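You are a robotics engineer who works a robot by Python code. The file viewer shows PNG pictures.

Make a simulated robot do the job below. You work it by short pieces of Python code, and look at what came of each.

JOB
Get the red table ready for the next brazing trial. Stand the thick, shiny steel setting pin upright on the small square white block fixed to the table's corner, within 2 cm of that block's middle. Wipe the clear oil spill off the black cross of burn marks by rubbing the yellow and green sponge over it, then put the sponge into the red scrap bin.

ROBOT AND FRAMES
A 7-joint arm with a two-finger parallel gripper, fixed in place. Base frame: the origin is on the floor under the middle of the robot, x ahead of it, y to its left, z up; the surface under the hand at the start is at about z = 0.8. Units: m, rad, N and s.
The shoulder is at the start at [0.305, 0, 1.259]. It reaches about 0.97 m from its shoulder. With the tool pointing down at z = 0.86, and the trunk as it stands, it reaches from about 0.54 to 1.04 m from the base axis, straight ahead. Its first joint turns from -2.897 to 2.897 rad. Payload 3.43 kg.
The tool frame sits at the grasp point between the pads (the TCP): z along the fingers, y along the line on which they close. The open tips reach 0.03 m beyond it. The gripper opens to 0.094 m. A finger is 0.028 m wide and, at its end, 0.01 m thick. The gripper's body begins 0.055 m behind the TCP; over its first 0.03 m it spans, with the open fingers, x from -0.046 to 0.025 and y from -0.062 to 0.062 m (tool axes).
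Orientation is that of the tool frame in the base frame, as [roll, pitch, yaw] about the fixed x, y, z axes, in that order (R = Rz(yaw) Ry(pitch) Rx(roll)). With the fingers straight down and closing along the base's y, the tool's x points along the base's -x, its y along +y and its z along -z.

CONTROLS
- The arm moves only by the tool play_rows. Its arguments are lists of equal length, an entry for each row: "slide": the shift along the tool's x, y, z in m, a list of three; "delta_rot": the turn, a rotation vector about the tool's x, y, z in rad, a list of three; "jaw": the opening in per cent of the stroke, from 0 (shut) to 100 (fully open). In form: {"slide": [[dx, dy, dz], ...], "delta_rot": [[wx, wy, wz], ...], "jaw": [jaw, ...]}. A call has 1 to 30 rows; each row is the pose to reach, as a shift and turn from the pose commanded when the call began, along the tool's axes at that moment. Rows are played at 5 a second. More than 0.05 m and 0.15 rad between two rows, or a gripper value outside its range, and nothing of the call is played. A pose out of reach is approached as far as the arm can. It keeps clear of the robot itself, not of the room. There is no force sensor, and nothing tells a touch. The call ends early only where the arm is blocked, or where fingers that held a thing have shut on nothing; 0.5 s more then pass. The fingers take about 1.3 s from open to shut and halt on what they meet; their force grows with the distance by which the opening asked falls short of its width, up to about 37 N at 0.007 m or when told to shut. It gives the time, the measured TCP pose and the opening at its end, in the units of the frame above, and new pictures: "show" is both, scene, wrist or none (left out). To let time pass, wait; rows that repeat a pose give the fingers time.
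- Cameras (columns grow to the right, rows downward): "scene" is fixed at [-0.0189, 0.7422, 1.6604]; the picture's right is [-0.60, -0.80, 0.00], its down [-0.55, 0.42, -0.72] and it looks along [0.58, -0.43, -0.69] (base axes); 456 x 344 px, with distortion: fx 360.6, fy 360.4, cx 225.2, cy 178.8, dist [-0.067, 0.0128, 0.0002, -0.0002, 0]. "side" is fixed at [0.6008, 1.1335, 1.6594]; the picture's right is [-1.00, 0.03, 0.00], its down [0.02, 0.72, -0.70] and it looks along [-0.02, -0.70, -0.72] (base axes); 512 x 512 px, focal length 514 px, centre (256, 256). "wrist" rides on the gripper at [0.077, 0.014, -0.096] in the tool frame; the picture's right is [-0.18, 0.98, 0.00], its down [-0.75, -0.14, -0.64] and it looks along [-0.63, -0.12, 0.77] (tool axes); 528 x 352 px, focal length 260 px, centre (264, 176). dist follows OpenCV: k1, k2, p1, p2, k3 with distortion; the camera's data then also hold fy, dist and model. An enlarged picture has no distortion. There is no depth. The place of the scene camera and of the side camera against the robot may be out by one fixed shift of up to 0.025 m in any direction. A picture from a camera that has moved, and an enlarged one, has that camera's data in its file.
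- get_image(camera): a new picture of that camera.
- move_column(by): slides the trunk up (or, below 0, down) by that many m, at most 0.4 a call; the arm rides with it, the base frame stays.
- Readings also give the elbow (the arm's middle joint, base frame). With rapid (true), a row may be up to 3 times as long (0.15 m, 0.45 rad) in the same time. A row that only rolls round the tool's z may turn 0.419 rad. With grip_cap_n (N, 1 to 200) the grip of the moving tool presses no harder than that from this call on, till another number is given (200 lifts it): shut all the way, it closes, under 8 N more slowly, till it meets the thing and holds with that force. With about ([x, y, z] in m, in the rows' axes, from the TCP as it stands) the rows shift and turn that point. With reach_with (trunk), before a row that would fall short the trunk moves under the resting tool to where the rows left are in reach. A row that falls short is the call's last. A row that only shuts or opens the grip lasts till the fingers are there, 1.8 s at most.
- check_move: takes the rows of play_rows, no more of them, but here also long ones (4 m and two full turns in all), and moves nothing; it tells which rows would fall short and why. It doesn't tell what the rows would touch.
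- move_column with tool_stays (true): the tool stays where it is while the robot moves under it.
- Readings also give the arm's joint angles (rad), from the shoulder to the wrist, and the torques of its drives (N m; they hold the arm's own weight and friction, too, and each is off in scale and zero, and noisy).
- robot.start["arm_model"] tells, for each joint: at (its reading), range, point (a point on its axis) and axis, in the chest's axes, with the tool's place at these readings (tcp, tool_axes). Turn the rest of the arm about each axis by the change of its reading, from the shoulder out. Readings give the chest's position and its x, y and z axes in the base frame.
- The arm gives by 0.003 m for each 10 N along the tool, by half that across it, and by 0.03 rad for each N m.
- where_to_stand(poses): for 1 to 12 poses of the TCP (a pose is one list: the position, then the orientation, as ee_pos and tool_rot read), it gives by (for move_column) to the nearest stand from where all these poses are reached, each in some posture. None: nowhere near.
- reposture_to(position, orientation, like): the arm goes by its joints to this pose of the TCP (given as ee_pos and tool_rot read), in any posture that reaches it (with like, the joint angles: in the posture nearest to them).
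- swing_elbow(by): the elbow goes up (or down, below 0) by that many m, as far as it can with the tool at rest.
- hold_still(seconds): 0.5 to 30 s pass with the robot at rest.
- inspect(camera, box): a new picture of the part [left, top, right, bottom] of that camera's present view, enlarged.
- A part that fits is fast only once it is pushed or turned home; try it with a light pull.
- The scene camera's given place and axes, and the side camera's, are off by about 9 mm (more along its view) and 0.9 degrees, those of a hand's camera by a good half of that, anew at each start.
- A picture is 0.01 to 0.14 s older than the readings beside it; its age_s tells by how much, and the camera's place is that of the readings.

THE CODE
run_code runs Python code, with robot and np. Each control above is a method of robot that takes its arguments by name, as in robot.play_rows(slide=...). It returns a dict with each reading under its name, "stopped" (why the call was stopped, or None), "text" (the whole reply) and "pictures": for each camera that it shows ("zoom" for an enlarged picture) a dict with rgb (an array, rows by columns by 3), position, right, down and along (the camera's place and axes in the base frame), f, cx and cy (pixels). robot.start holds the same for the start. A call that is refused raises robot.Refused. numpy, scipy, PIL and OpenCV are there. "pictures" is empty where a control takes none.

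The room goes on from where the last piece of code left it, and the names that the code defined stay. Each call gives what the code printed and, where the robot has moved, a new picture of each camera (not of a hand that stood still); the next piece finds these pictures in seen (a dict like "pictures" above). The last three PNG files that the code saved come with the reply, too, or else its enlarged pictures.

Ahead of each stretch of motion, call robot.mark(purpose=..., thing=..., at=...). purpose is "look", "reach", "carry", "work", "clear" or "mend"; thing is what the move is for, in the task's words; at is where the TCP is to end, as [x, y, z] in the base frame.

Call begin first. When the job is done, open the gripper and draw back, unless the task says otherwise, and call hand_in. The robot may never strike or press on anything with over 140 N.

Request:
begin()

```text
The code runs in /workdir/runs/start0.
time_s: 0.0
ee_pos: [0.4513, 0.3651, 1.2225]
tool_rot: [-3.14, -0.003, 3.141]
gripper_width: 0.0941
joint angles: [-0.201, 1.71, -1.171, 2.164, -1.223, 1.815, -0.705]
joint torques: [-1.38, 18.79, 13.01, -2.21, -0.02, 0.13, -0.12]
elbow: [0.6886, 0.1124, 1.3301]
trunk travel left (down, up): [-0.374, 0.116]
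chest position: [0.3073, 0.002, 1.2583]
chest axes: [[1.0, -0.0002, -0.0015], [0.0002, 1.0, -0.0008], [0.0015, 0.0008, 1.0]]
at 0 s; pictures: scene, wrist, side
```

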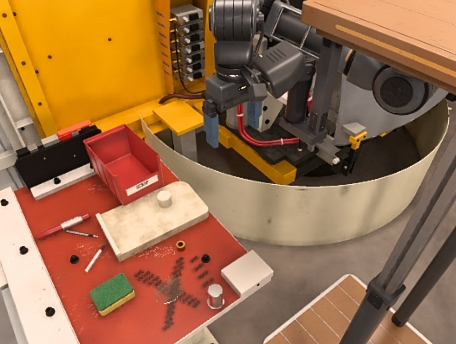

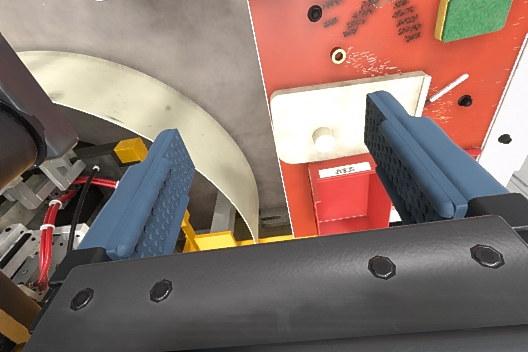

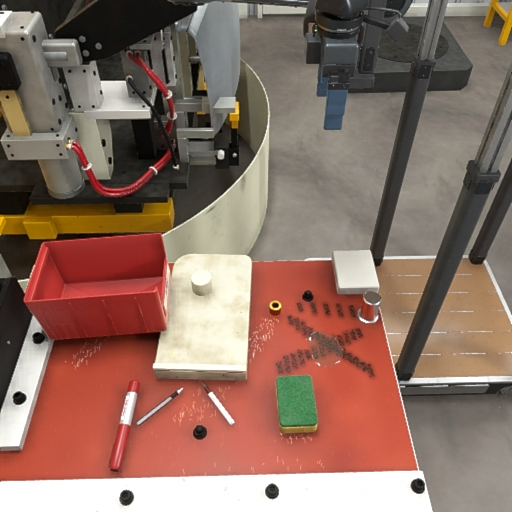

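```python
import numpy as np, cv2, json
from PIL import Image
print(robot.start.keys())
print(robot.start['arm_model'])
for k,p in robot.start['pictures'].items():
    print(k,{a:(b if a!='rgb' else b.shape) for a,b in p.items()})
z1=robot.inspect(camera='side',box=[300,230,410,340]); print(z1['text'])
z2=robot.inspect(camera='scene',box=[185,235,285,325])
z3=robot.inspect(camera='side',box=[255,290,405,440])
for z in (z1,z2,z3): print({a:(b if a!='rgb' else b.shape) for a,b in z['pictures']['zoom'].items()})
```

```text
dict_keys(['stopped', 'text', 'time_s', 'ee_pos', 'tool_rot', 'gripper_width', 'joint angles', 'joint torques', 'elbow', 'trunk travel left (down, up)', 'chest position', 'chest axes', 'pictures', 'arm_model'])
{'at': [-0.20124, 1.71007, -1.17042, 2.16351, -1.22313, 1.81602, -0.70564], 'range': [[-2.86234, 2.86234], [-1.46608, 2.16421], [-2.56563, 2.56563], [0.03491, 2.56563], [-2.86234, 2.86234], [-2.00713, 2.00713], [-3.00197, 3.00197]], 'point': [[-0.002, -0.0011, 0.1013], [-0.0018, -0.001, 0.0013], [0.1154, 0.0229, 0.0183], [0.3796, 0.1135, 0.0729], [0.3214, 0.2112, 0.1136], [0.1419, 0.3639, 0.1724], [0.142, 0.364, 0.1024]], 'axis': [[0.0015, 0.0008, -1.0], [0.1999, -0.9798, -0.0005], [0.9701, 0.1978, 0.1404], [-0.0487, -0.4082, 0.9116], [-0.739, 0.6287, 0.2421], [-0.6484, -0.7613, -0.0019], [0.0017, 0.001, -1.0]], 'slides': [False, False, False, False, False, False, False], 'tcp': [0.1423, 0.3641, -0.0326], 'tool_axes': [[-1.0, -0.0001, -0.0017], [-0.0001, 1.0, 0.001], [0.0017, 0.001, -1.0]]}
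scene {'position': array([-0.0189,  0.7422,  1.6604]), 'right': array([-0.5995, -0.8004,  0.    ]), 'down': array([-0.5549,  0.4156, -0.7207]), 'along': array([ 0.5768, -0.432 , -0.6933]), 'f': 360.6, 'cx': 225.2, 'cy': 178.8, 'fy': 360.4, 'dist': array([-0.067 ,  0.0128,  0.0002, -0.0002,  0.    ]), 'model': 'radial', 'age_s': 0.052, 'rgb': (344, 456, 3)}
wrist {'position': array([0.3749, 0.3807, 1.32  ]), 'right': array([ 1.829e-01,  9.831e-01, -7.000e-04]), 'down': array([ 0.7539, -0.1398,  0.642 ]), 'along': array([ 0.6311, -0.118 , -0.7667]), 'f': 259.9, 'cx': 264.0, 'cy': 176.0, 'age_s': 0.032, 'rgb': (352, 528, 3)}
side {'position': array([0.6008, 1.1335, 1.6594]), 'right': array([-0.9994,  0.0337,  0.    ]), 'down': array([ 0.0242,  0.718 , -0.6956]), 'along': array([-0.0234, -0.6952, -0.7184]), 'f': 514.1, 'cx': 256.0, 'cy': 256.0, 'age_s': 0.044, 'rgb': (512, 512, 3)}
4.65 times; it has an f, cx and cy of its own
{'position': array([0.6008, 1.1335, 1.6594]), 'right': array([-0.9994,  0.0337,  0.    ]), 'down': array([ 0.0242,  0.718 , -0.6956]), 'along': array([-0.0234, -0.6952, -0.7184]), 'f': 2393.1, 'cx': -204.8, 'cy': 121.0, 'age_s': 0.044, 'rgb': (512, 512, 3)}
{'position': array([-0.0189,  0.7422,  1.6604]), 'right': array([-0.5995, -0.8004,  0.    ]), 'down': array([-0.5549,  0.4156, -0.7207]), 'along': array([ 0.5768, -0.432 , -0.6933]), 'f': 1361.8, 'cx': 190.2, 'cy': -212.8, 'age_s': 0.052, 'rgb': (347, 456, 3)}
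{'position': array([0.6008, 1.1335, 1.6594]), 'right': array([-0.9994,  0.0337,  0.    ]), 'down': array([ 0.0242,  0.718 , -0.6956]), 'along': array([-0.0234, -0.6952, -0.7184]), 'f': 1754.9, 'cx': 3.4, 'cy': -116.1, 'age_s': 0.044, 'rgb': (512, 512, 3)}
at 0 s; pictures: 002_zoom.png, 003_zoom.png, 004_zoom.png
```

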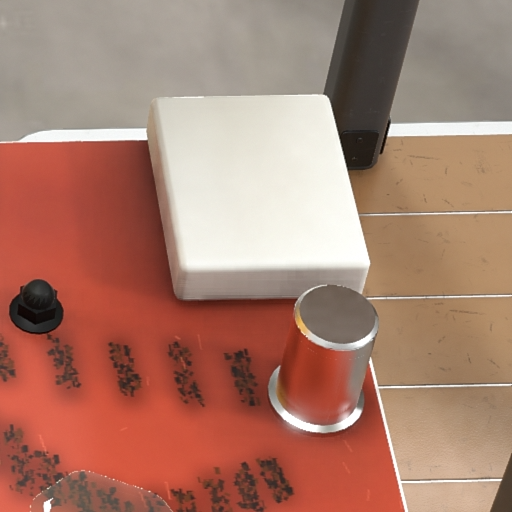

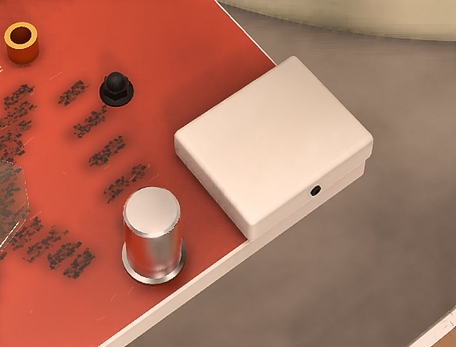

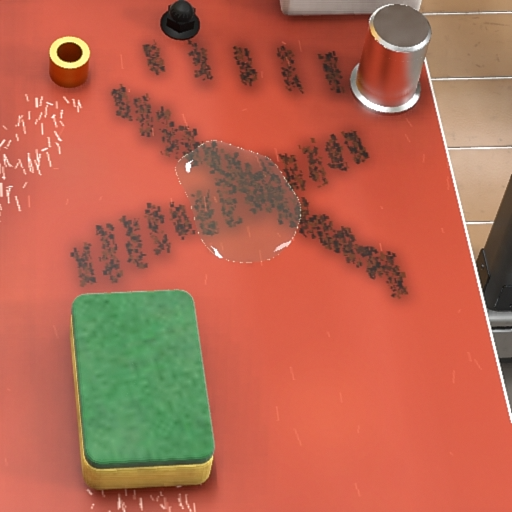

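```python
def ray(p,u,v):
    if 'dist' in p:
        K=np.array([[p['f'],0,p['cx']],[0,p['fy'],p['cy']],[0,0,1]])
        x,y=cv2.undistortPoints(np.array([[[u,v]]],float),K,np.array(p['dist']))[0,0]
    else:
        x,y=(u-p['cx'])/p['f'],(v-p['cy'])/p['f']
    d=np.array(p['along'])+x*np.array(p['right'])+y*np.array(p['down'])
    return np.array(p['position']),d/np.linalg.norm(d)
def onz(p,u,v,z):
    o,d=ray(p,u,v); return o+d*(z-o[2])/d[2]
def tri(*obs):
    A=np.zeros((3,3));b=np.zeros(3);rs=[]
    for p,u,v in obs:
        o,d=ray(p,u,v);M=np.eye(3)-np.outer(d,d);A+=M;b+=M@o;rs.append((o,M))
    X=np.linalg.solve(A,b)
    return X.round(4),[round(float(np.linalg.norm(M@(X-o))),4) for o,M in rs]
def proj(p,X):
    d=np.array(X)-p['position'];x,y,z=d@p['right'],d@p['down'],d@p['along'];x/=z;y/=z
    if 'dist' in p:
        k1,k2,p1,p2,k3=p['dist'];r2=x*x+y*y;s=1+k1*r2+k2*r2*r2
        x,y=x*s+2*p1*x*y+p2*(r2+2*x*x),y*s+p1*(r2+2*y*y)+2*p2*x*y
    return np.array([p['cx']+p['f']*x,p['cy']+p.get('fy',p['f'])*y])
def Z(cam,box): return robot.inspect(camera=cam,box=box)['pictures']['zoom']
def save(p,name,s=2):
    im=Image.fromarray(p['rgb'] if isinstance(p,dict) else p);im.resize((im.width*s,im.height*s),Image.LANCZOS).save(name)
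S0=robot.start['pictures']
Z1,Z2,Z3=[z['pictures']['zoom'] for z in (z1,z2,z3)]
Z4=Z('scene',[80,235,200,335]);Z5=Z('wrist',[290,0,528,160]);Z6=Z('scene',[70,115,190,215])
save(Z4,'a.png');save(Z5,'b.png');save(Z6,'c.png')
print('pin top',tri((Z1,336,314),(Z2,152,210)))
print('bolt top',tri((Z1,38,290),(Z2,116,78)))
print('brass',tri((Z3,69,51),(Z2,21,36)))
print('blk',tri((Z1,155,98),(Z2,294,57)),tri((Z1,326,96),(Z2,372,139)),tri((Z1,367,263),(Z2,252,226)),tri((Z1,180,268),(Z2,176,134)))
```

```text
pin top (array([0.3473, 0.4966, 0.87  ]), [0.0044, 0.0044])
bolt top (array([0.4661, 0.4445, 0.8289]), [0.004, 0.004])
brass (array([0.537 , 0.4802, 0.8327]), [0.0051, 0.0051])
blk (array([0.3987, 0.334 , 0.8376]), [0.0042, 0.0042]) (array([0.3154, 0.3334, 0.8356]), [0.0043, 0.0043]) (array([0.3157, 0.4388, 0.8338]), [0.0051, 0.0051]) (array([0.401 , 0.4383, 0.8336]), [0.0047, 0.0047])
at 0 s; pictures: a.png, b.png, c.png
```

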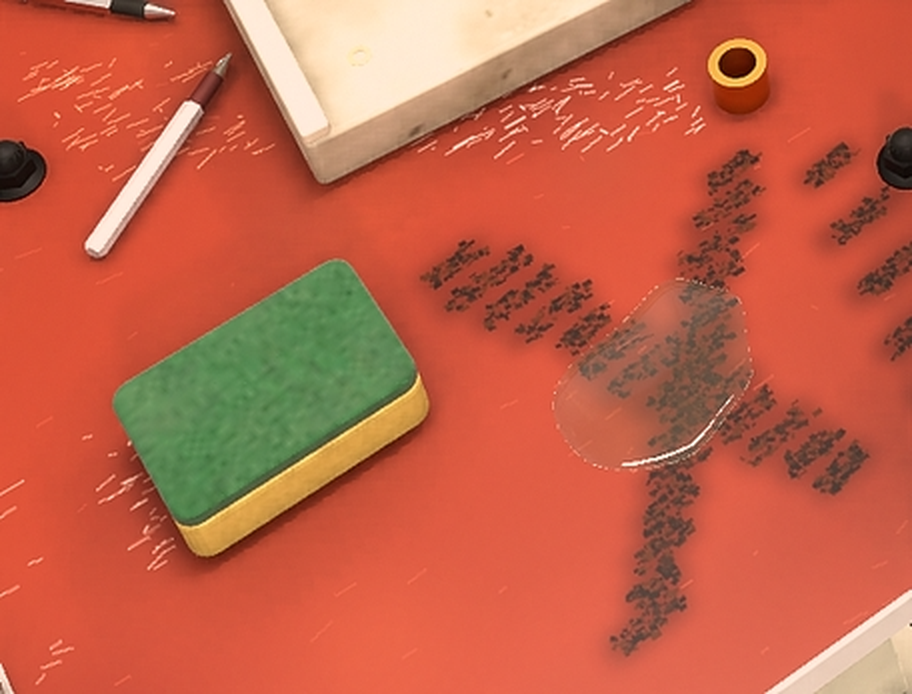

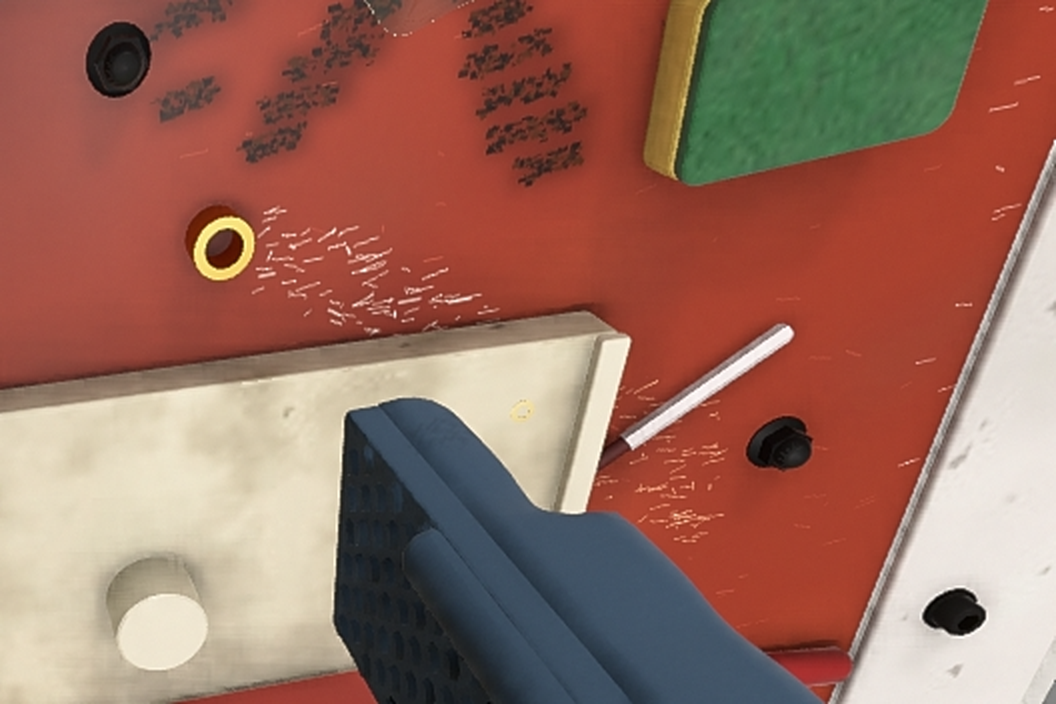

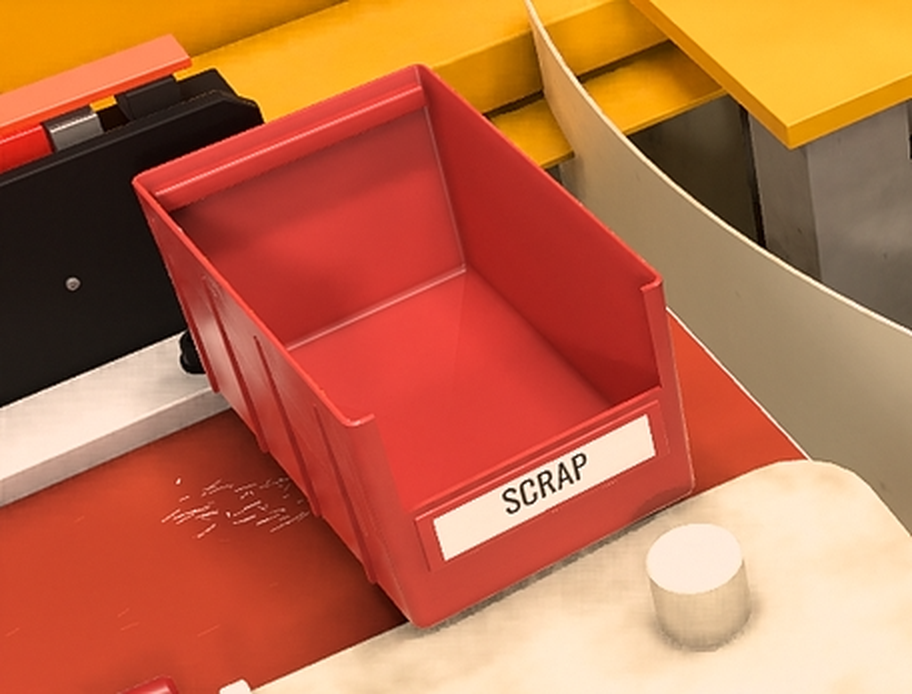

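```python
Z7=Z('side',[290,50,380,140]);Z8=Z('scene',[180,80,280,155])
save(Z7,'a.png');save(Z8,'b.png');save(S0['scene'],'c.png',3)
```

```text
at 0 s; pictures: a.png, b.png, c.png
```

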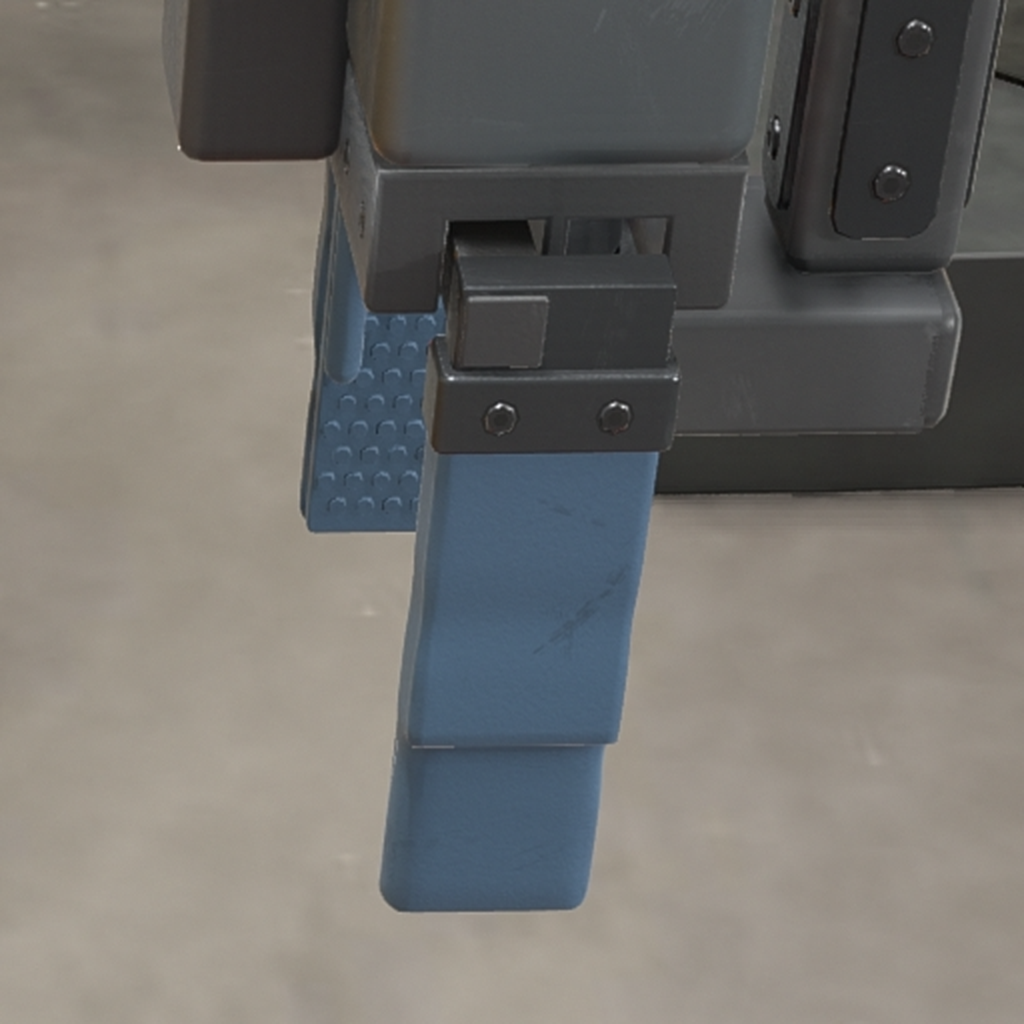

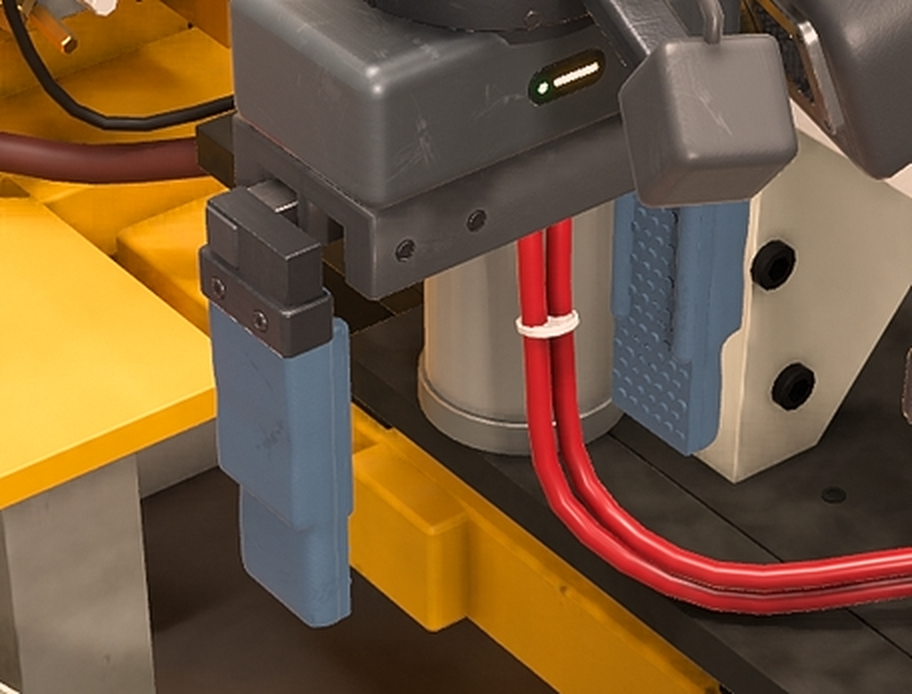

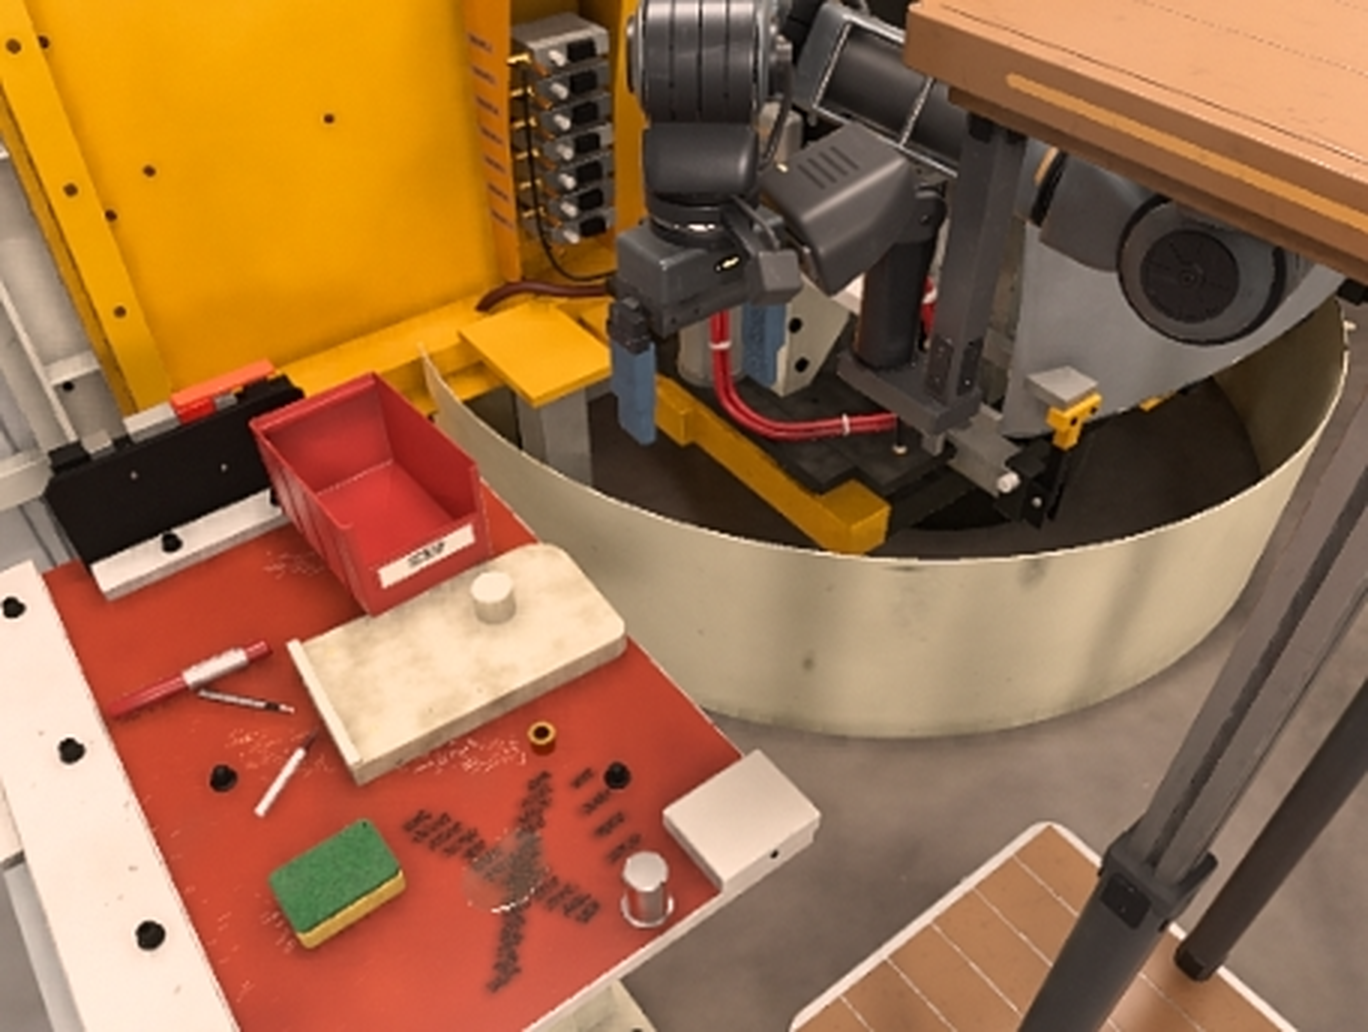

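```python
Z9=Z('side',[15,210,185,380]);Z10=Z('side',[170,350,330,510])
save(Z9,'a.png');save(Z10,'b.png');save(Z3,'c.png',2)
```

```text
at 0 s; pictures: a.png, b.png, c.png
```

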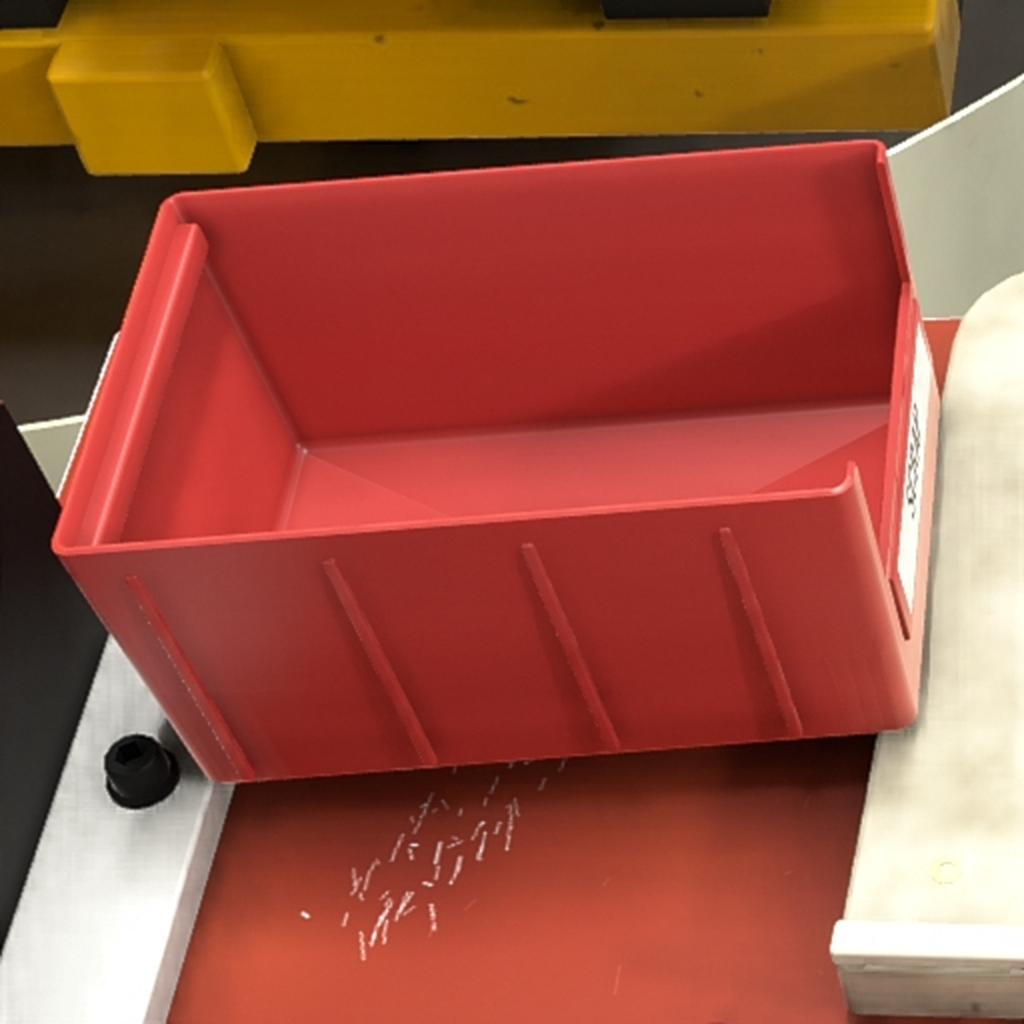

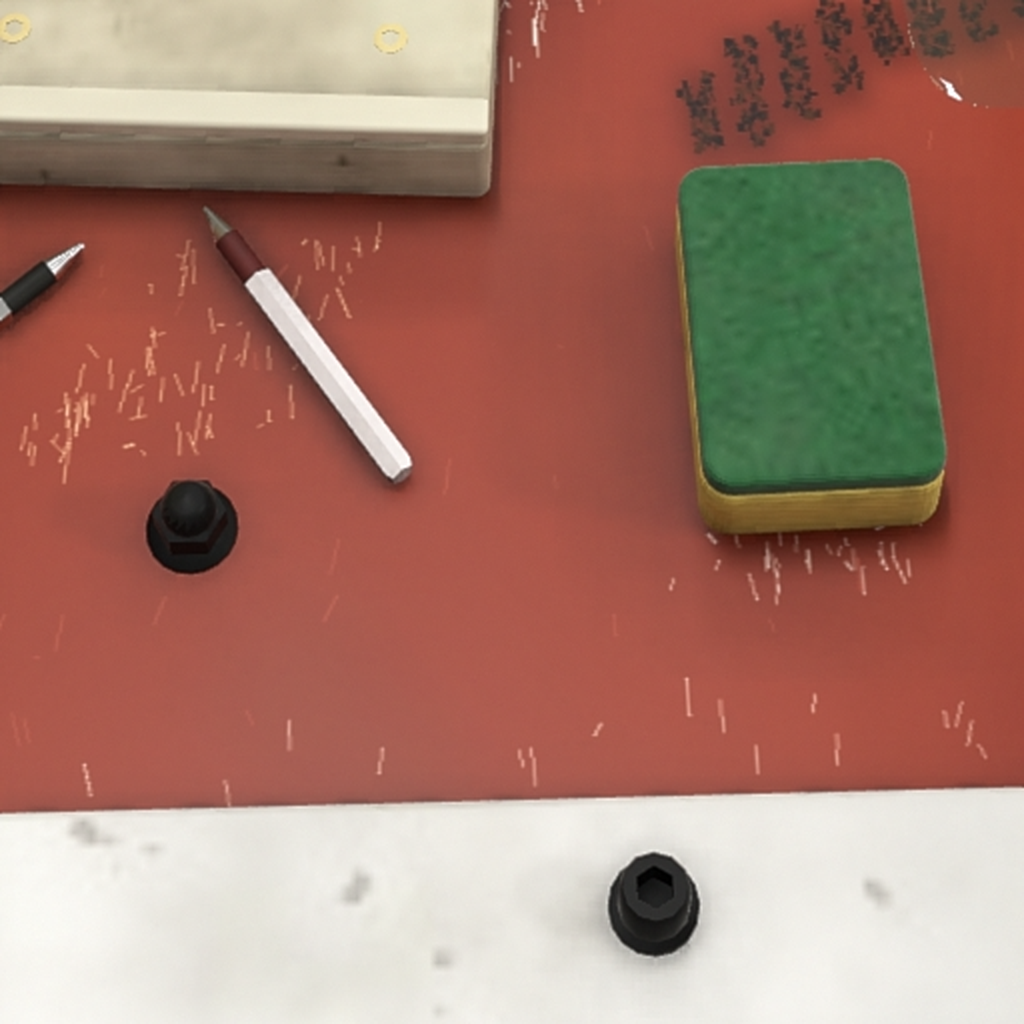

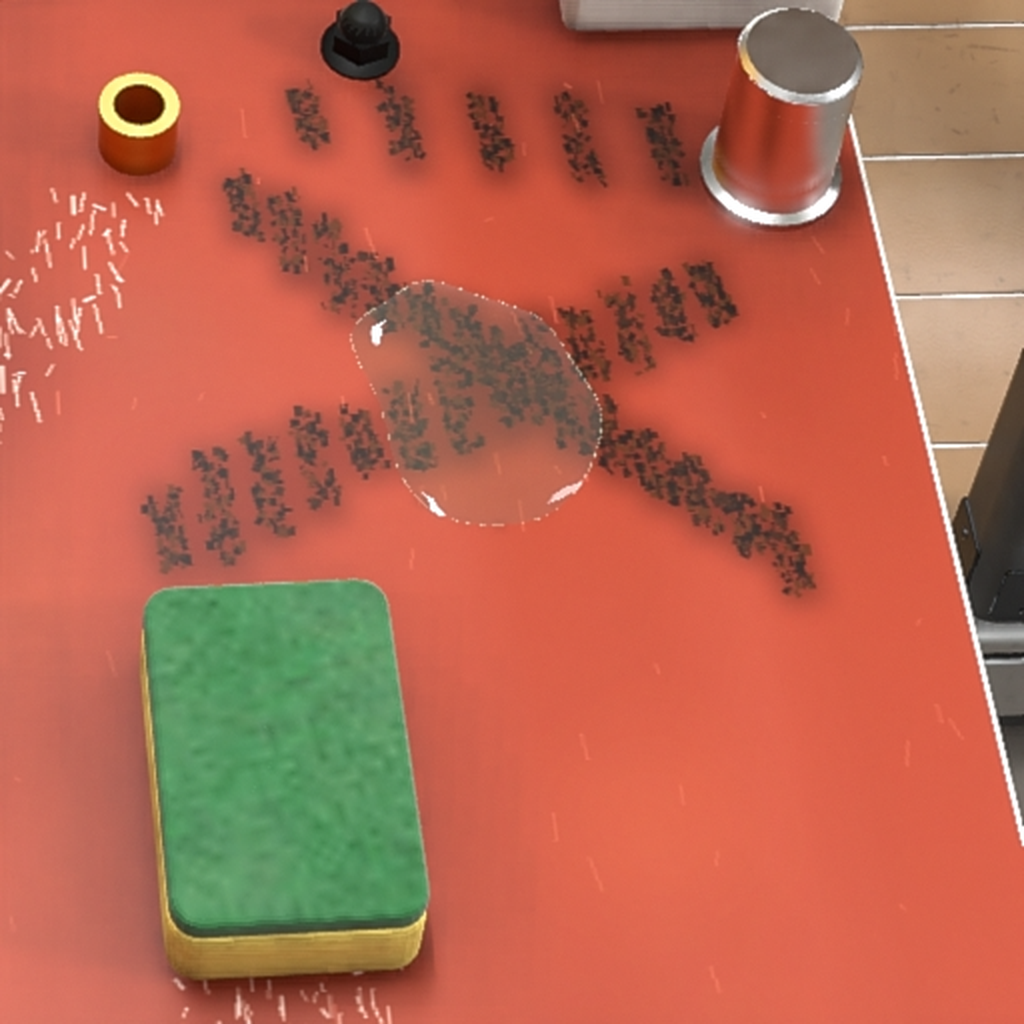

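```python
from scipy.spatial.transform import Rotation as Rot
def pose(r): return np.array(r['ee_pos']),Rot.from_euler('xyz',r['tool_rot']).as_matrix()
P0,R0=pose(robot.start)
Z11=Z('wrist',[120,110,240,190]);Z12=Z('wrist',[330,80,450,160])
def mark(p,pts,name,s=2):
    im=cv2.resize(p['rgb'],None,fx=s,fy=s,interpolation=cv2.INTER_CUBIC)
    for X in pts:
        u=proj(p,X)*s
        cv2.drawMarker(im,(int(round(u[0])),int(round(u[1]))),(0,255,255),cv2.MARKER_CROSS,9,1)
    Image.fromarray(im).save(name)
tips=[P0+R0@np.array([x,y,0.03]) for x in(-.014,.014) for y in(-.057,-.047,.047,.057)]
mark(Z11,tips,'a.png');mark(Z12,tips,'b.png');mark(Z7,tips,'c.png')
print([ (proj(Z8,t)*2).round() for t in tips])
```

```text
[array([648., 443.]), array([616., 458.]), array([298., 605.]), array([262., 622.]), array([724., 499.]), array([692., 514.]), array([370., 668.]), array([334., 685.])]
at 0 s; pictures: a.png, b.png, c.png
```

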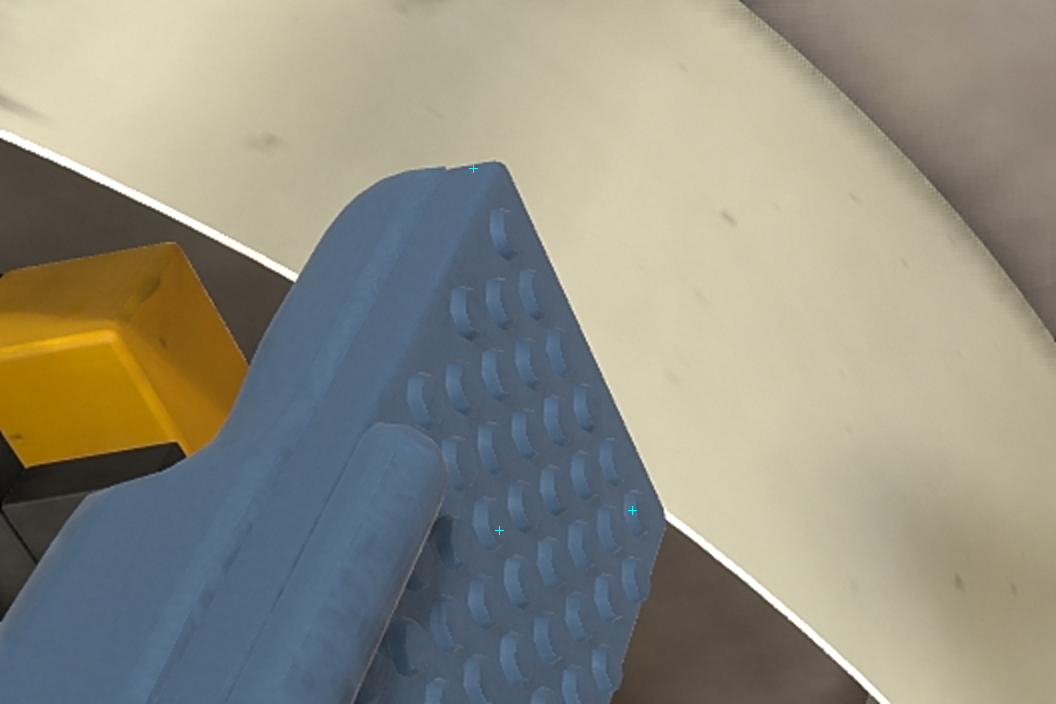

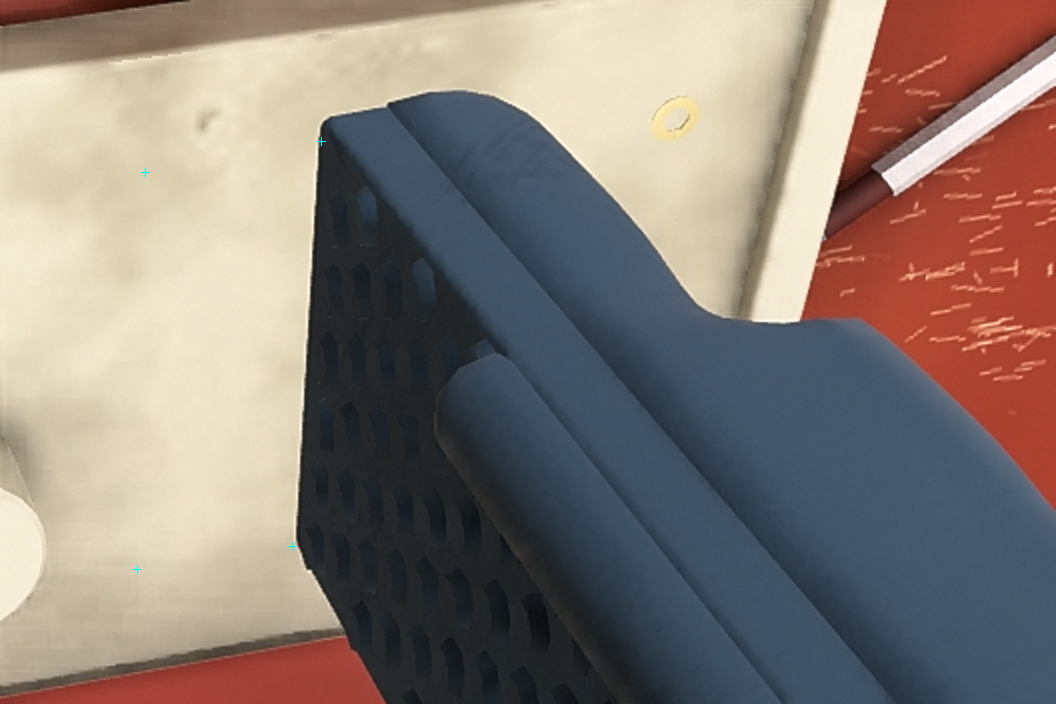

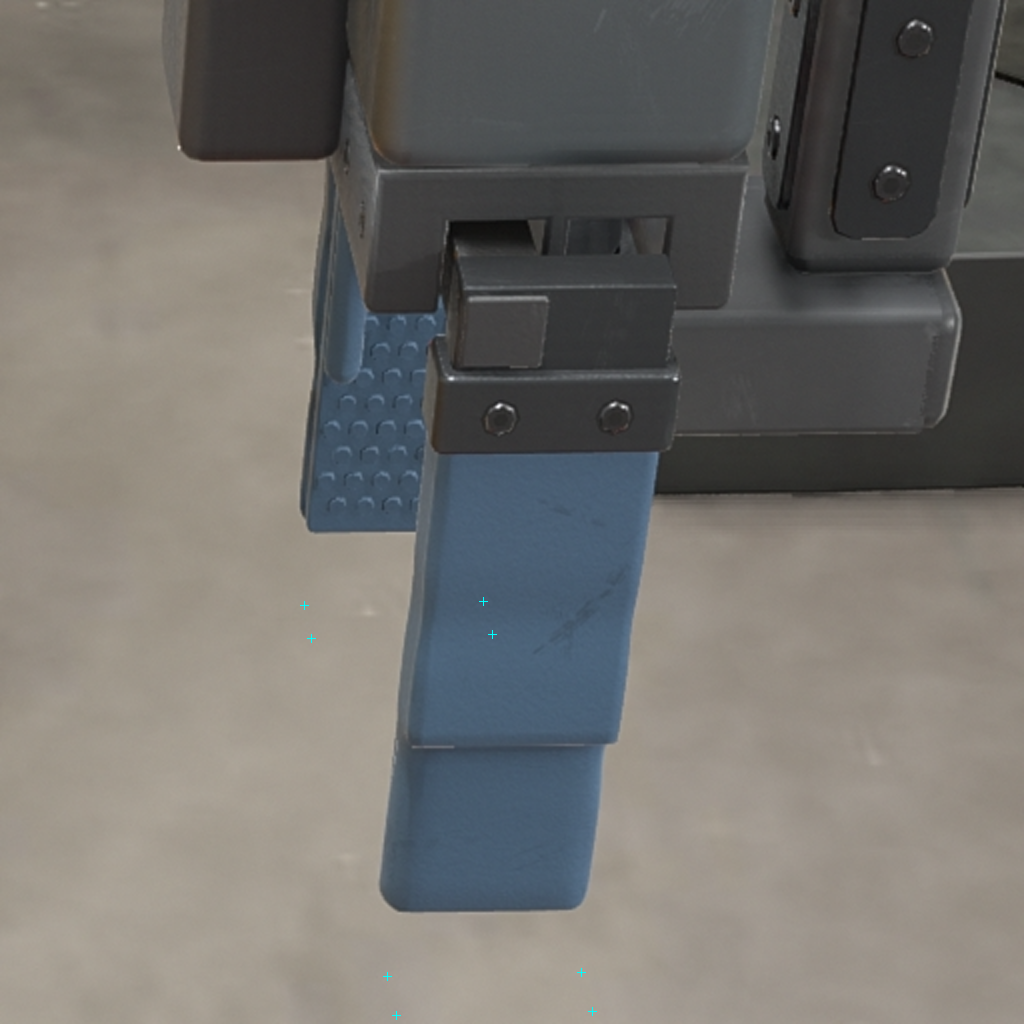

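```python
Z13=Z('scene',[0,225,130,335]);Z14=Z('side',[100,400,212,512]);Z15=Z('side',[160,240,290,370])
save(Z13,'a.png');save(Z14,'b.png');save(Z15,'c.png')
```

```text
at 0 s; pictures: a.png, b.png, c.png
```

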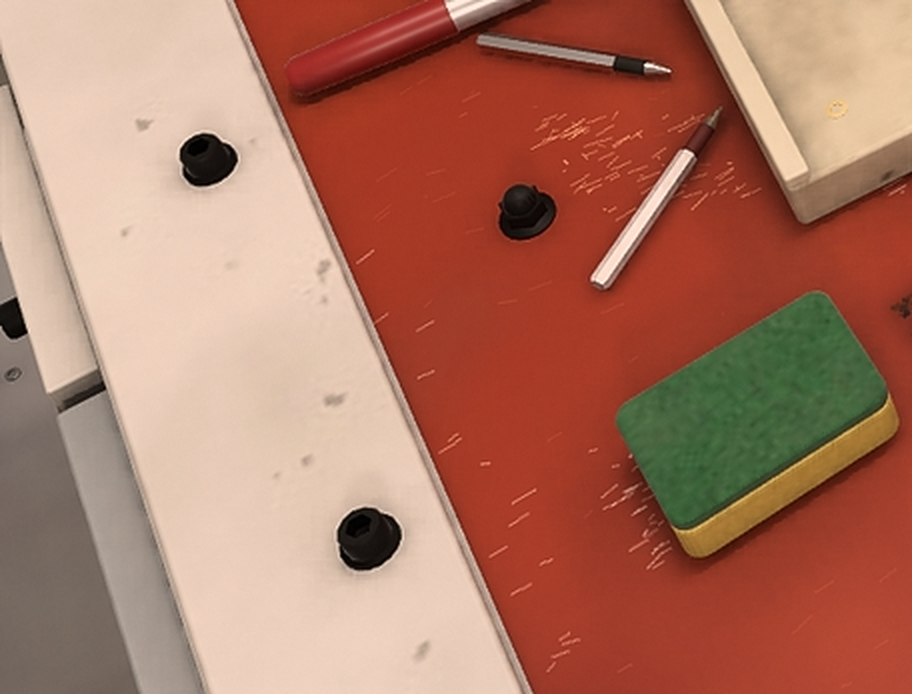

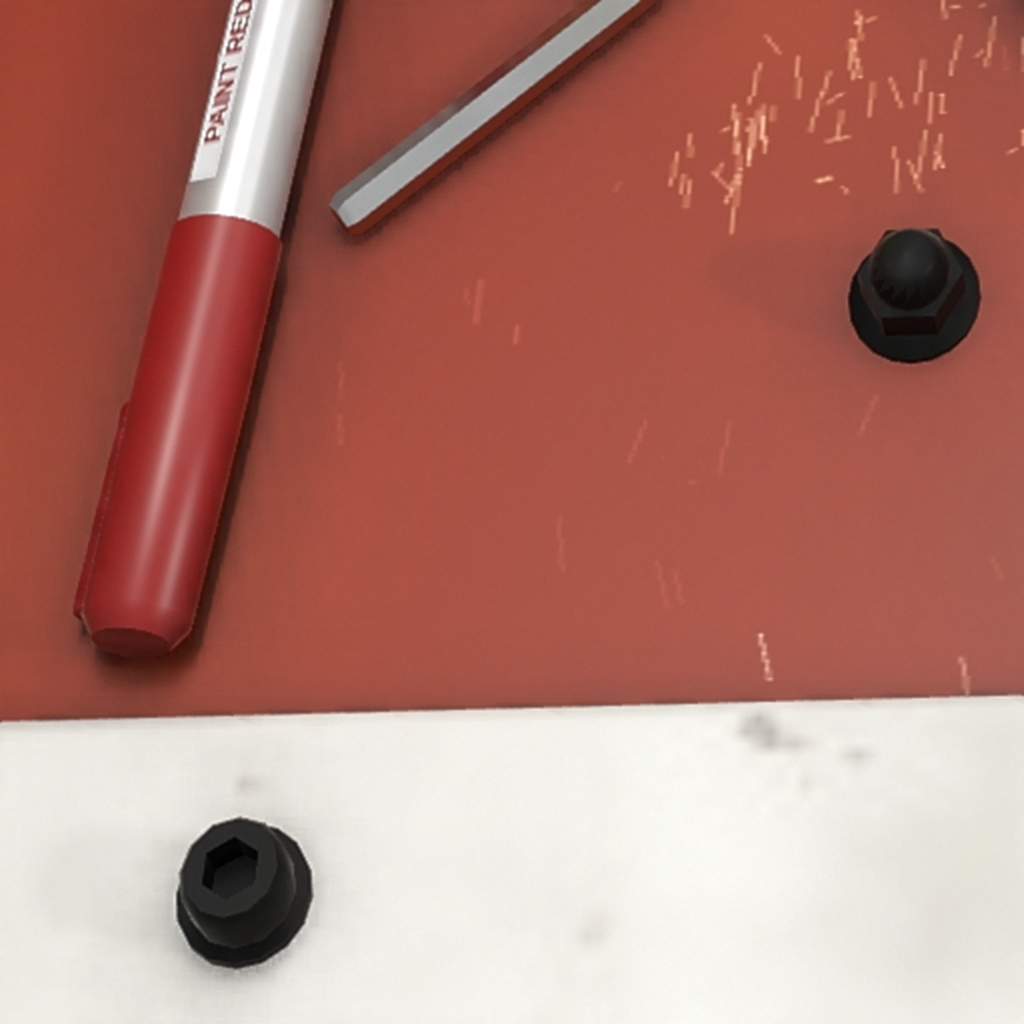

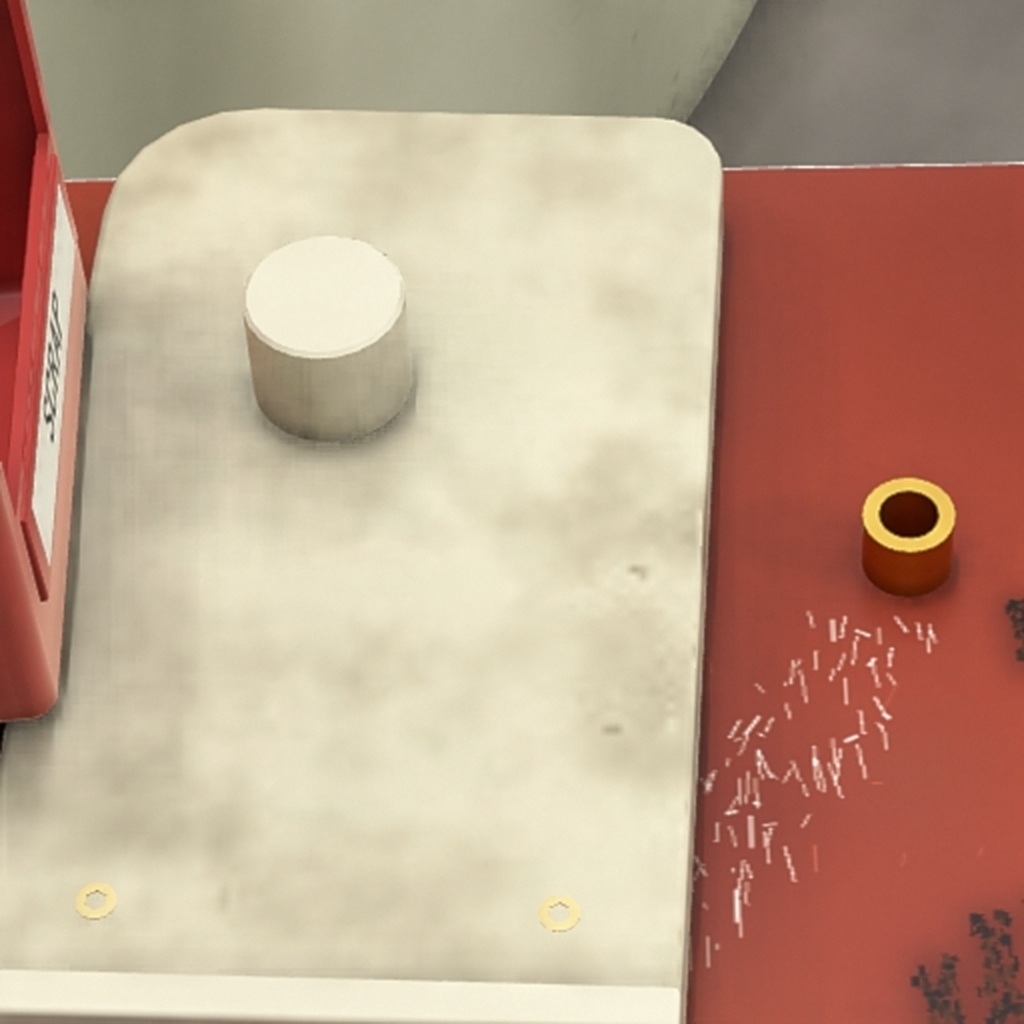

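```python
from scipy.optimize import least_squares
def tag(p,cam,PR=None):
    p['cam']=cam;p['PR']=PR;return p
for p in (Z1,Z3,Z7,Z9,Z10,Z14,Z15,S0['side']): tag(p,'side')
for p in (Z2,Z4,Z6,Z8,Z13,S0['scene']): tag(p,'scene')
for p in (Z5,Z11,Z12,S0['wrist']): tag(p,'wrist',(P0,R0))
CI={'side':0,'scene':1,'wrist':2}
def cor(p,c=None):
    c=CAL if c is None else c
    k=c[6*CI[p['cam']]:6*CI[p['cam']]+6]
    A=np.array([p['right'],p['down'],p['along']]).T
    q=dict(p);q['position']=p['position']+A@k[:3]
    B=A@Rot.from_rotvec(k[3:]).as_matrix()
    q['right'],q['down'],q['along']=B.T
    return q
def h(p,u,v): return (p,u/2,v/2)
T=lambda x,y,z=0.03:P0+R0@np.array([x,y,z])
known=[(T(.014,-.0475),h(Z11,503,160),.0007),(T(-.014,-.0475),h(Z11,666,516),.0007),(T(.014,.0475),h(Z12,322,118),.0007),(T(-.014,.0475),h(Z12,297,540),.0007),
(T(-.014,-.0475),h(Z7,309,532),.001),(T(-.014,.0555),h(Z7,385,912),.0015),(T(.014,.0555),h(Z7,585,908),.0015),
(T(-.014,-.0475),h(Z8,612,402),.001),(T(.014,-.0475),h(Z8,690,457),.001),(T(.014,.0475),h(Z8,351,617),.001)]
L={'brass':[h(Z3,139,104),h(Z4,738,62),h(Z5,223.5,247)],
'boltA':[h(Z3,360,48),(Z2,116.5,92),h(Z5,118,60)],
'boltB':[h(Z10,192,527),h(Z5,778,443),h(Z13,527,214)],
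'ring':[h(Z10,391,39),h(Z4,359,57),h(Z12,676,118)],
'penend':[h(Z10,400,473),h(Z4,95,250),h(Z5,788,331)],
'penj':[h(Z10,257,277),h(Z4,193,106),h(Z5,626,441)],
'sock1':[h(Z10,654,888),h(Z13,359,526)],
'sock2':[h(Z14,230,868),h(Z13,199,147),h(Z5,967,620)],
'cyl':[h(Z15,325,295),h(Z6,695,558),h(Z5,162,631)],
'bin1':[h(Z9,175,196),h(Z6,420,66)],'bin2':[h(Z9,880,143),h(Z6,660,277)],'bin3':[h(Z9,56,549),h(Z6,134,180)],'bin4':[h(Z9,846,492),h(Z6,350,423)],
'binfloor':[h(Z9,302,448),h(Z6,466,270)],
'pintop':[(Z1,336.5,315),(Z2,152,210)],
'spot':[h(Z15,637,572)],
'stain':[h(Z10,876,890),h(Z13,422,650)],
}
del L['spot']
def BA():
    names=list(L);X0=np.concatenate([tri(*L[n])[0] for n in names])
    def res(x,verbose=False):
        c=x[:18];r=[]
        def e(X,ob,s):
            p,u,v=ob;q=cor(p,c);dep=(X-q['position'])@q['along']
            return (proj(q,X)-[u,v])*dep/q['f']/s
        for X,ob,s in known:
            r+=list(e(X,ob,s))
            if verbose: print('k',(e(X,ob,.001)).round(1),end=' ')
        for i,n in enumerate(names):
            X=x[18+3*i:21+3*i]
            for ob in L[n]: r+=list(e(X,ob,.0007))
            if verbose: print('\n',n,X.round(4),[e(X,ob,.001).round(1).tolist() for ob in L[n]],end='')
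        r+=list(c/np.array([.015,.015,.018,.012,.012,.012]*2+[.003,.003,.004,.007,.007,.007]))
        return np.array(r)
    s=least_squares(res,np.r_[np.zeros(18),X0],loss='soft_l1',f_scale=2)
    res(s.x,True);print('\n',s.x[:18].reshape(3,6).round(4))
    cov=np.linalg.inv(s.jac.T@s.jac);print('sd first pt',np.sqrt(np.diag(cov))[18:21])
    return s.x[:18],{n:s.x[18+3*i:21+3*i] for i,n in enumerate(names)}
CAL,PT=BA()
```

```text
k [ 0.  -0.5] k [0.4 0.2] k [-0.3 -0.1] k [-0.3  0.6] k [0.1 0.4] k [ 0.5 -0. ] k [0.4 0.1] k [-0.1 -0. ] k [-0.2  0.2] k [ 0.4 -0.4] 
 brass [0.535  0.4794 0.8203] [[0.1, -0.1], [0.1, 0.2], [0.1, 0.3]]
 boltA [0.4645 0.4446 0.8013] [[-0.2, 0.1], [0.1, -0.2], [0.0, -0.3]]
 boltB [0.6771 0.7364 0.8017] [[-0.2, -0.2], [-0.0, -0.3], [-0.2, -0.0]]
 ring [0.6241 0.604  0.8297] [[-0.2, 0.1], [0.1, -0.4], [0.1, -0.4]]
 penend [0.6214 0.7237 0.8042] [[-0.0, -0.3], [-0.6, -0.1], [-0.3, -0.4]]
 penj [0.6618 0.6653 0.8046] [[0.1, 0.3], [0.5, -0.0], [0.2, 0.4]]
 sock1 [0.5588 0.8395 0.8216] [[-0.0, -0.0], [-0.0, 0.0]]
 sock2 [0.7847 0.8429 0.8213] [[0.2, -0.0], [-0.0, 0.3], [-0.1, 0.5]]
 cyl [0.684  0.4402 0.8653] [[-0.0, 0.0], [0.1, 0.0], [0.0, 0.0]]
 bin1 [0.9833 0.4114 0.9428] [[0.1, 0.2], [0.1, -0.2]]
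 bin2 [0.757  0.4036 0.955 ] [[-0.3, -0.7], [-0.2, 0.7]]
 bin3 [0.9809 0.5553 0.9417] [[0.2, 0.4], [0.1, -0.4]]
 bin4 [0.7523 0.5485 0.9541] [[-0.3, -0.7], [-0.2, 0.7]]
 binfloor [0.9733 0.4161 0.8234] [[0.1, 0.2], [0.0, -0.2]]
 pintop [0.3465 0.496  0.8593] [[0.0, 0.1], [0.0, -0.1]]
 stain [0.5036 0.837  0.8082] [[0.1, 0.2], [0.1, -0.2]]
 [[ 0.0076  0.0038  0.0141 -0.0085 -0.0039 -0.007 ]
 [ 0.0061  0.0137  0.0237  0.0053 -0.0045  0.002 ]
 [-0.005   0.0001  0.0102  0.0039 -0.0059  0.0061]]
sd first pt [0.00232392 0.00238757 0.00379873]
at 0 s; pictures: none, as the robot has not moved
```

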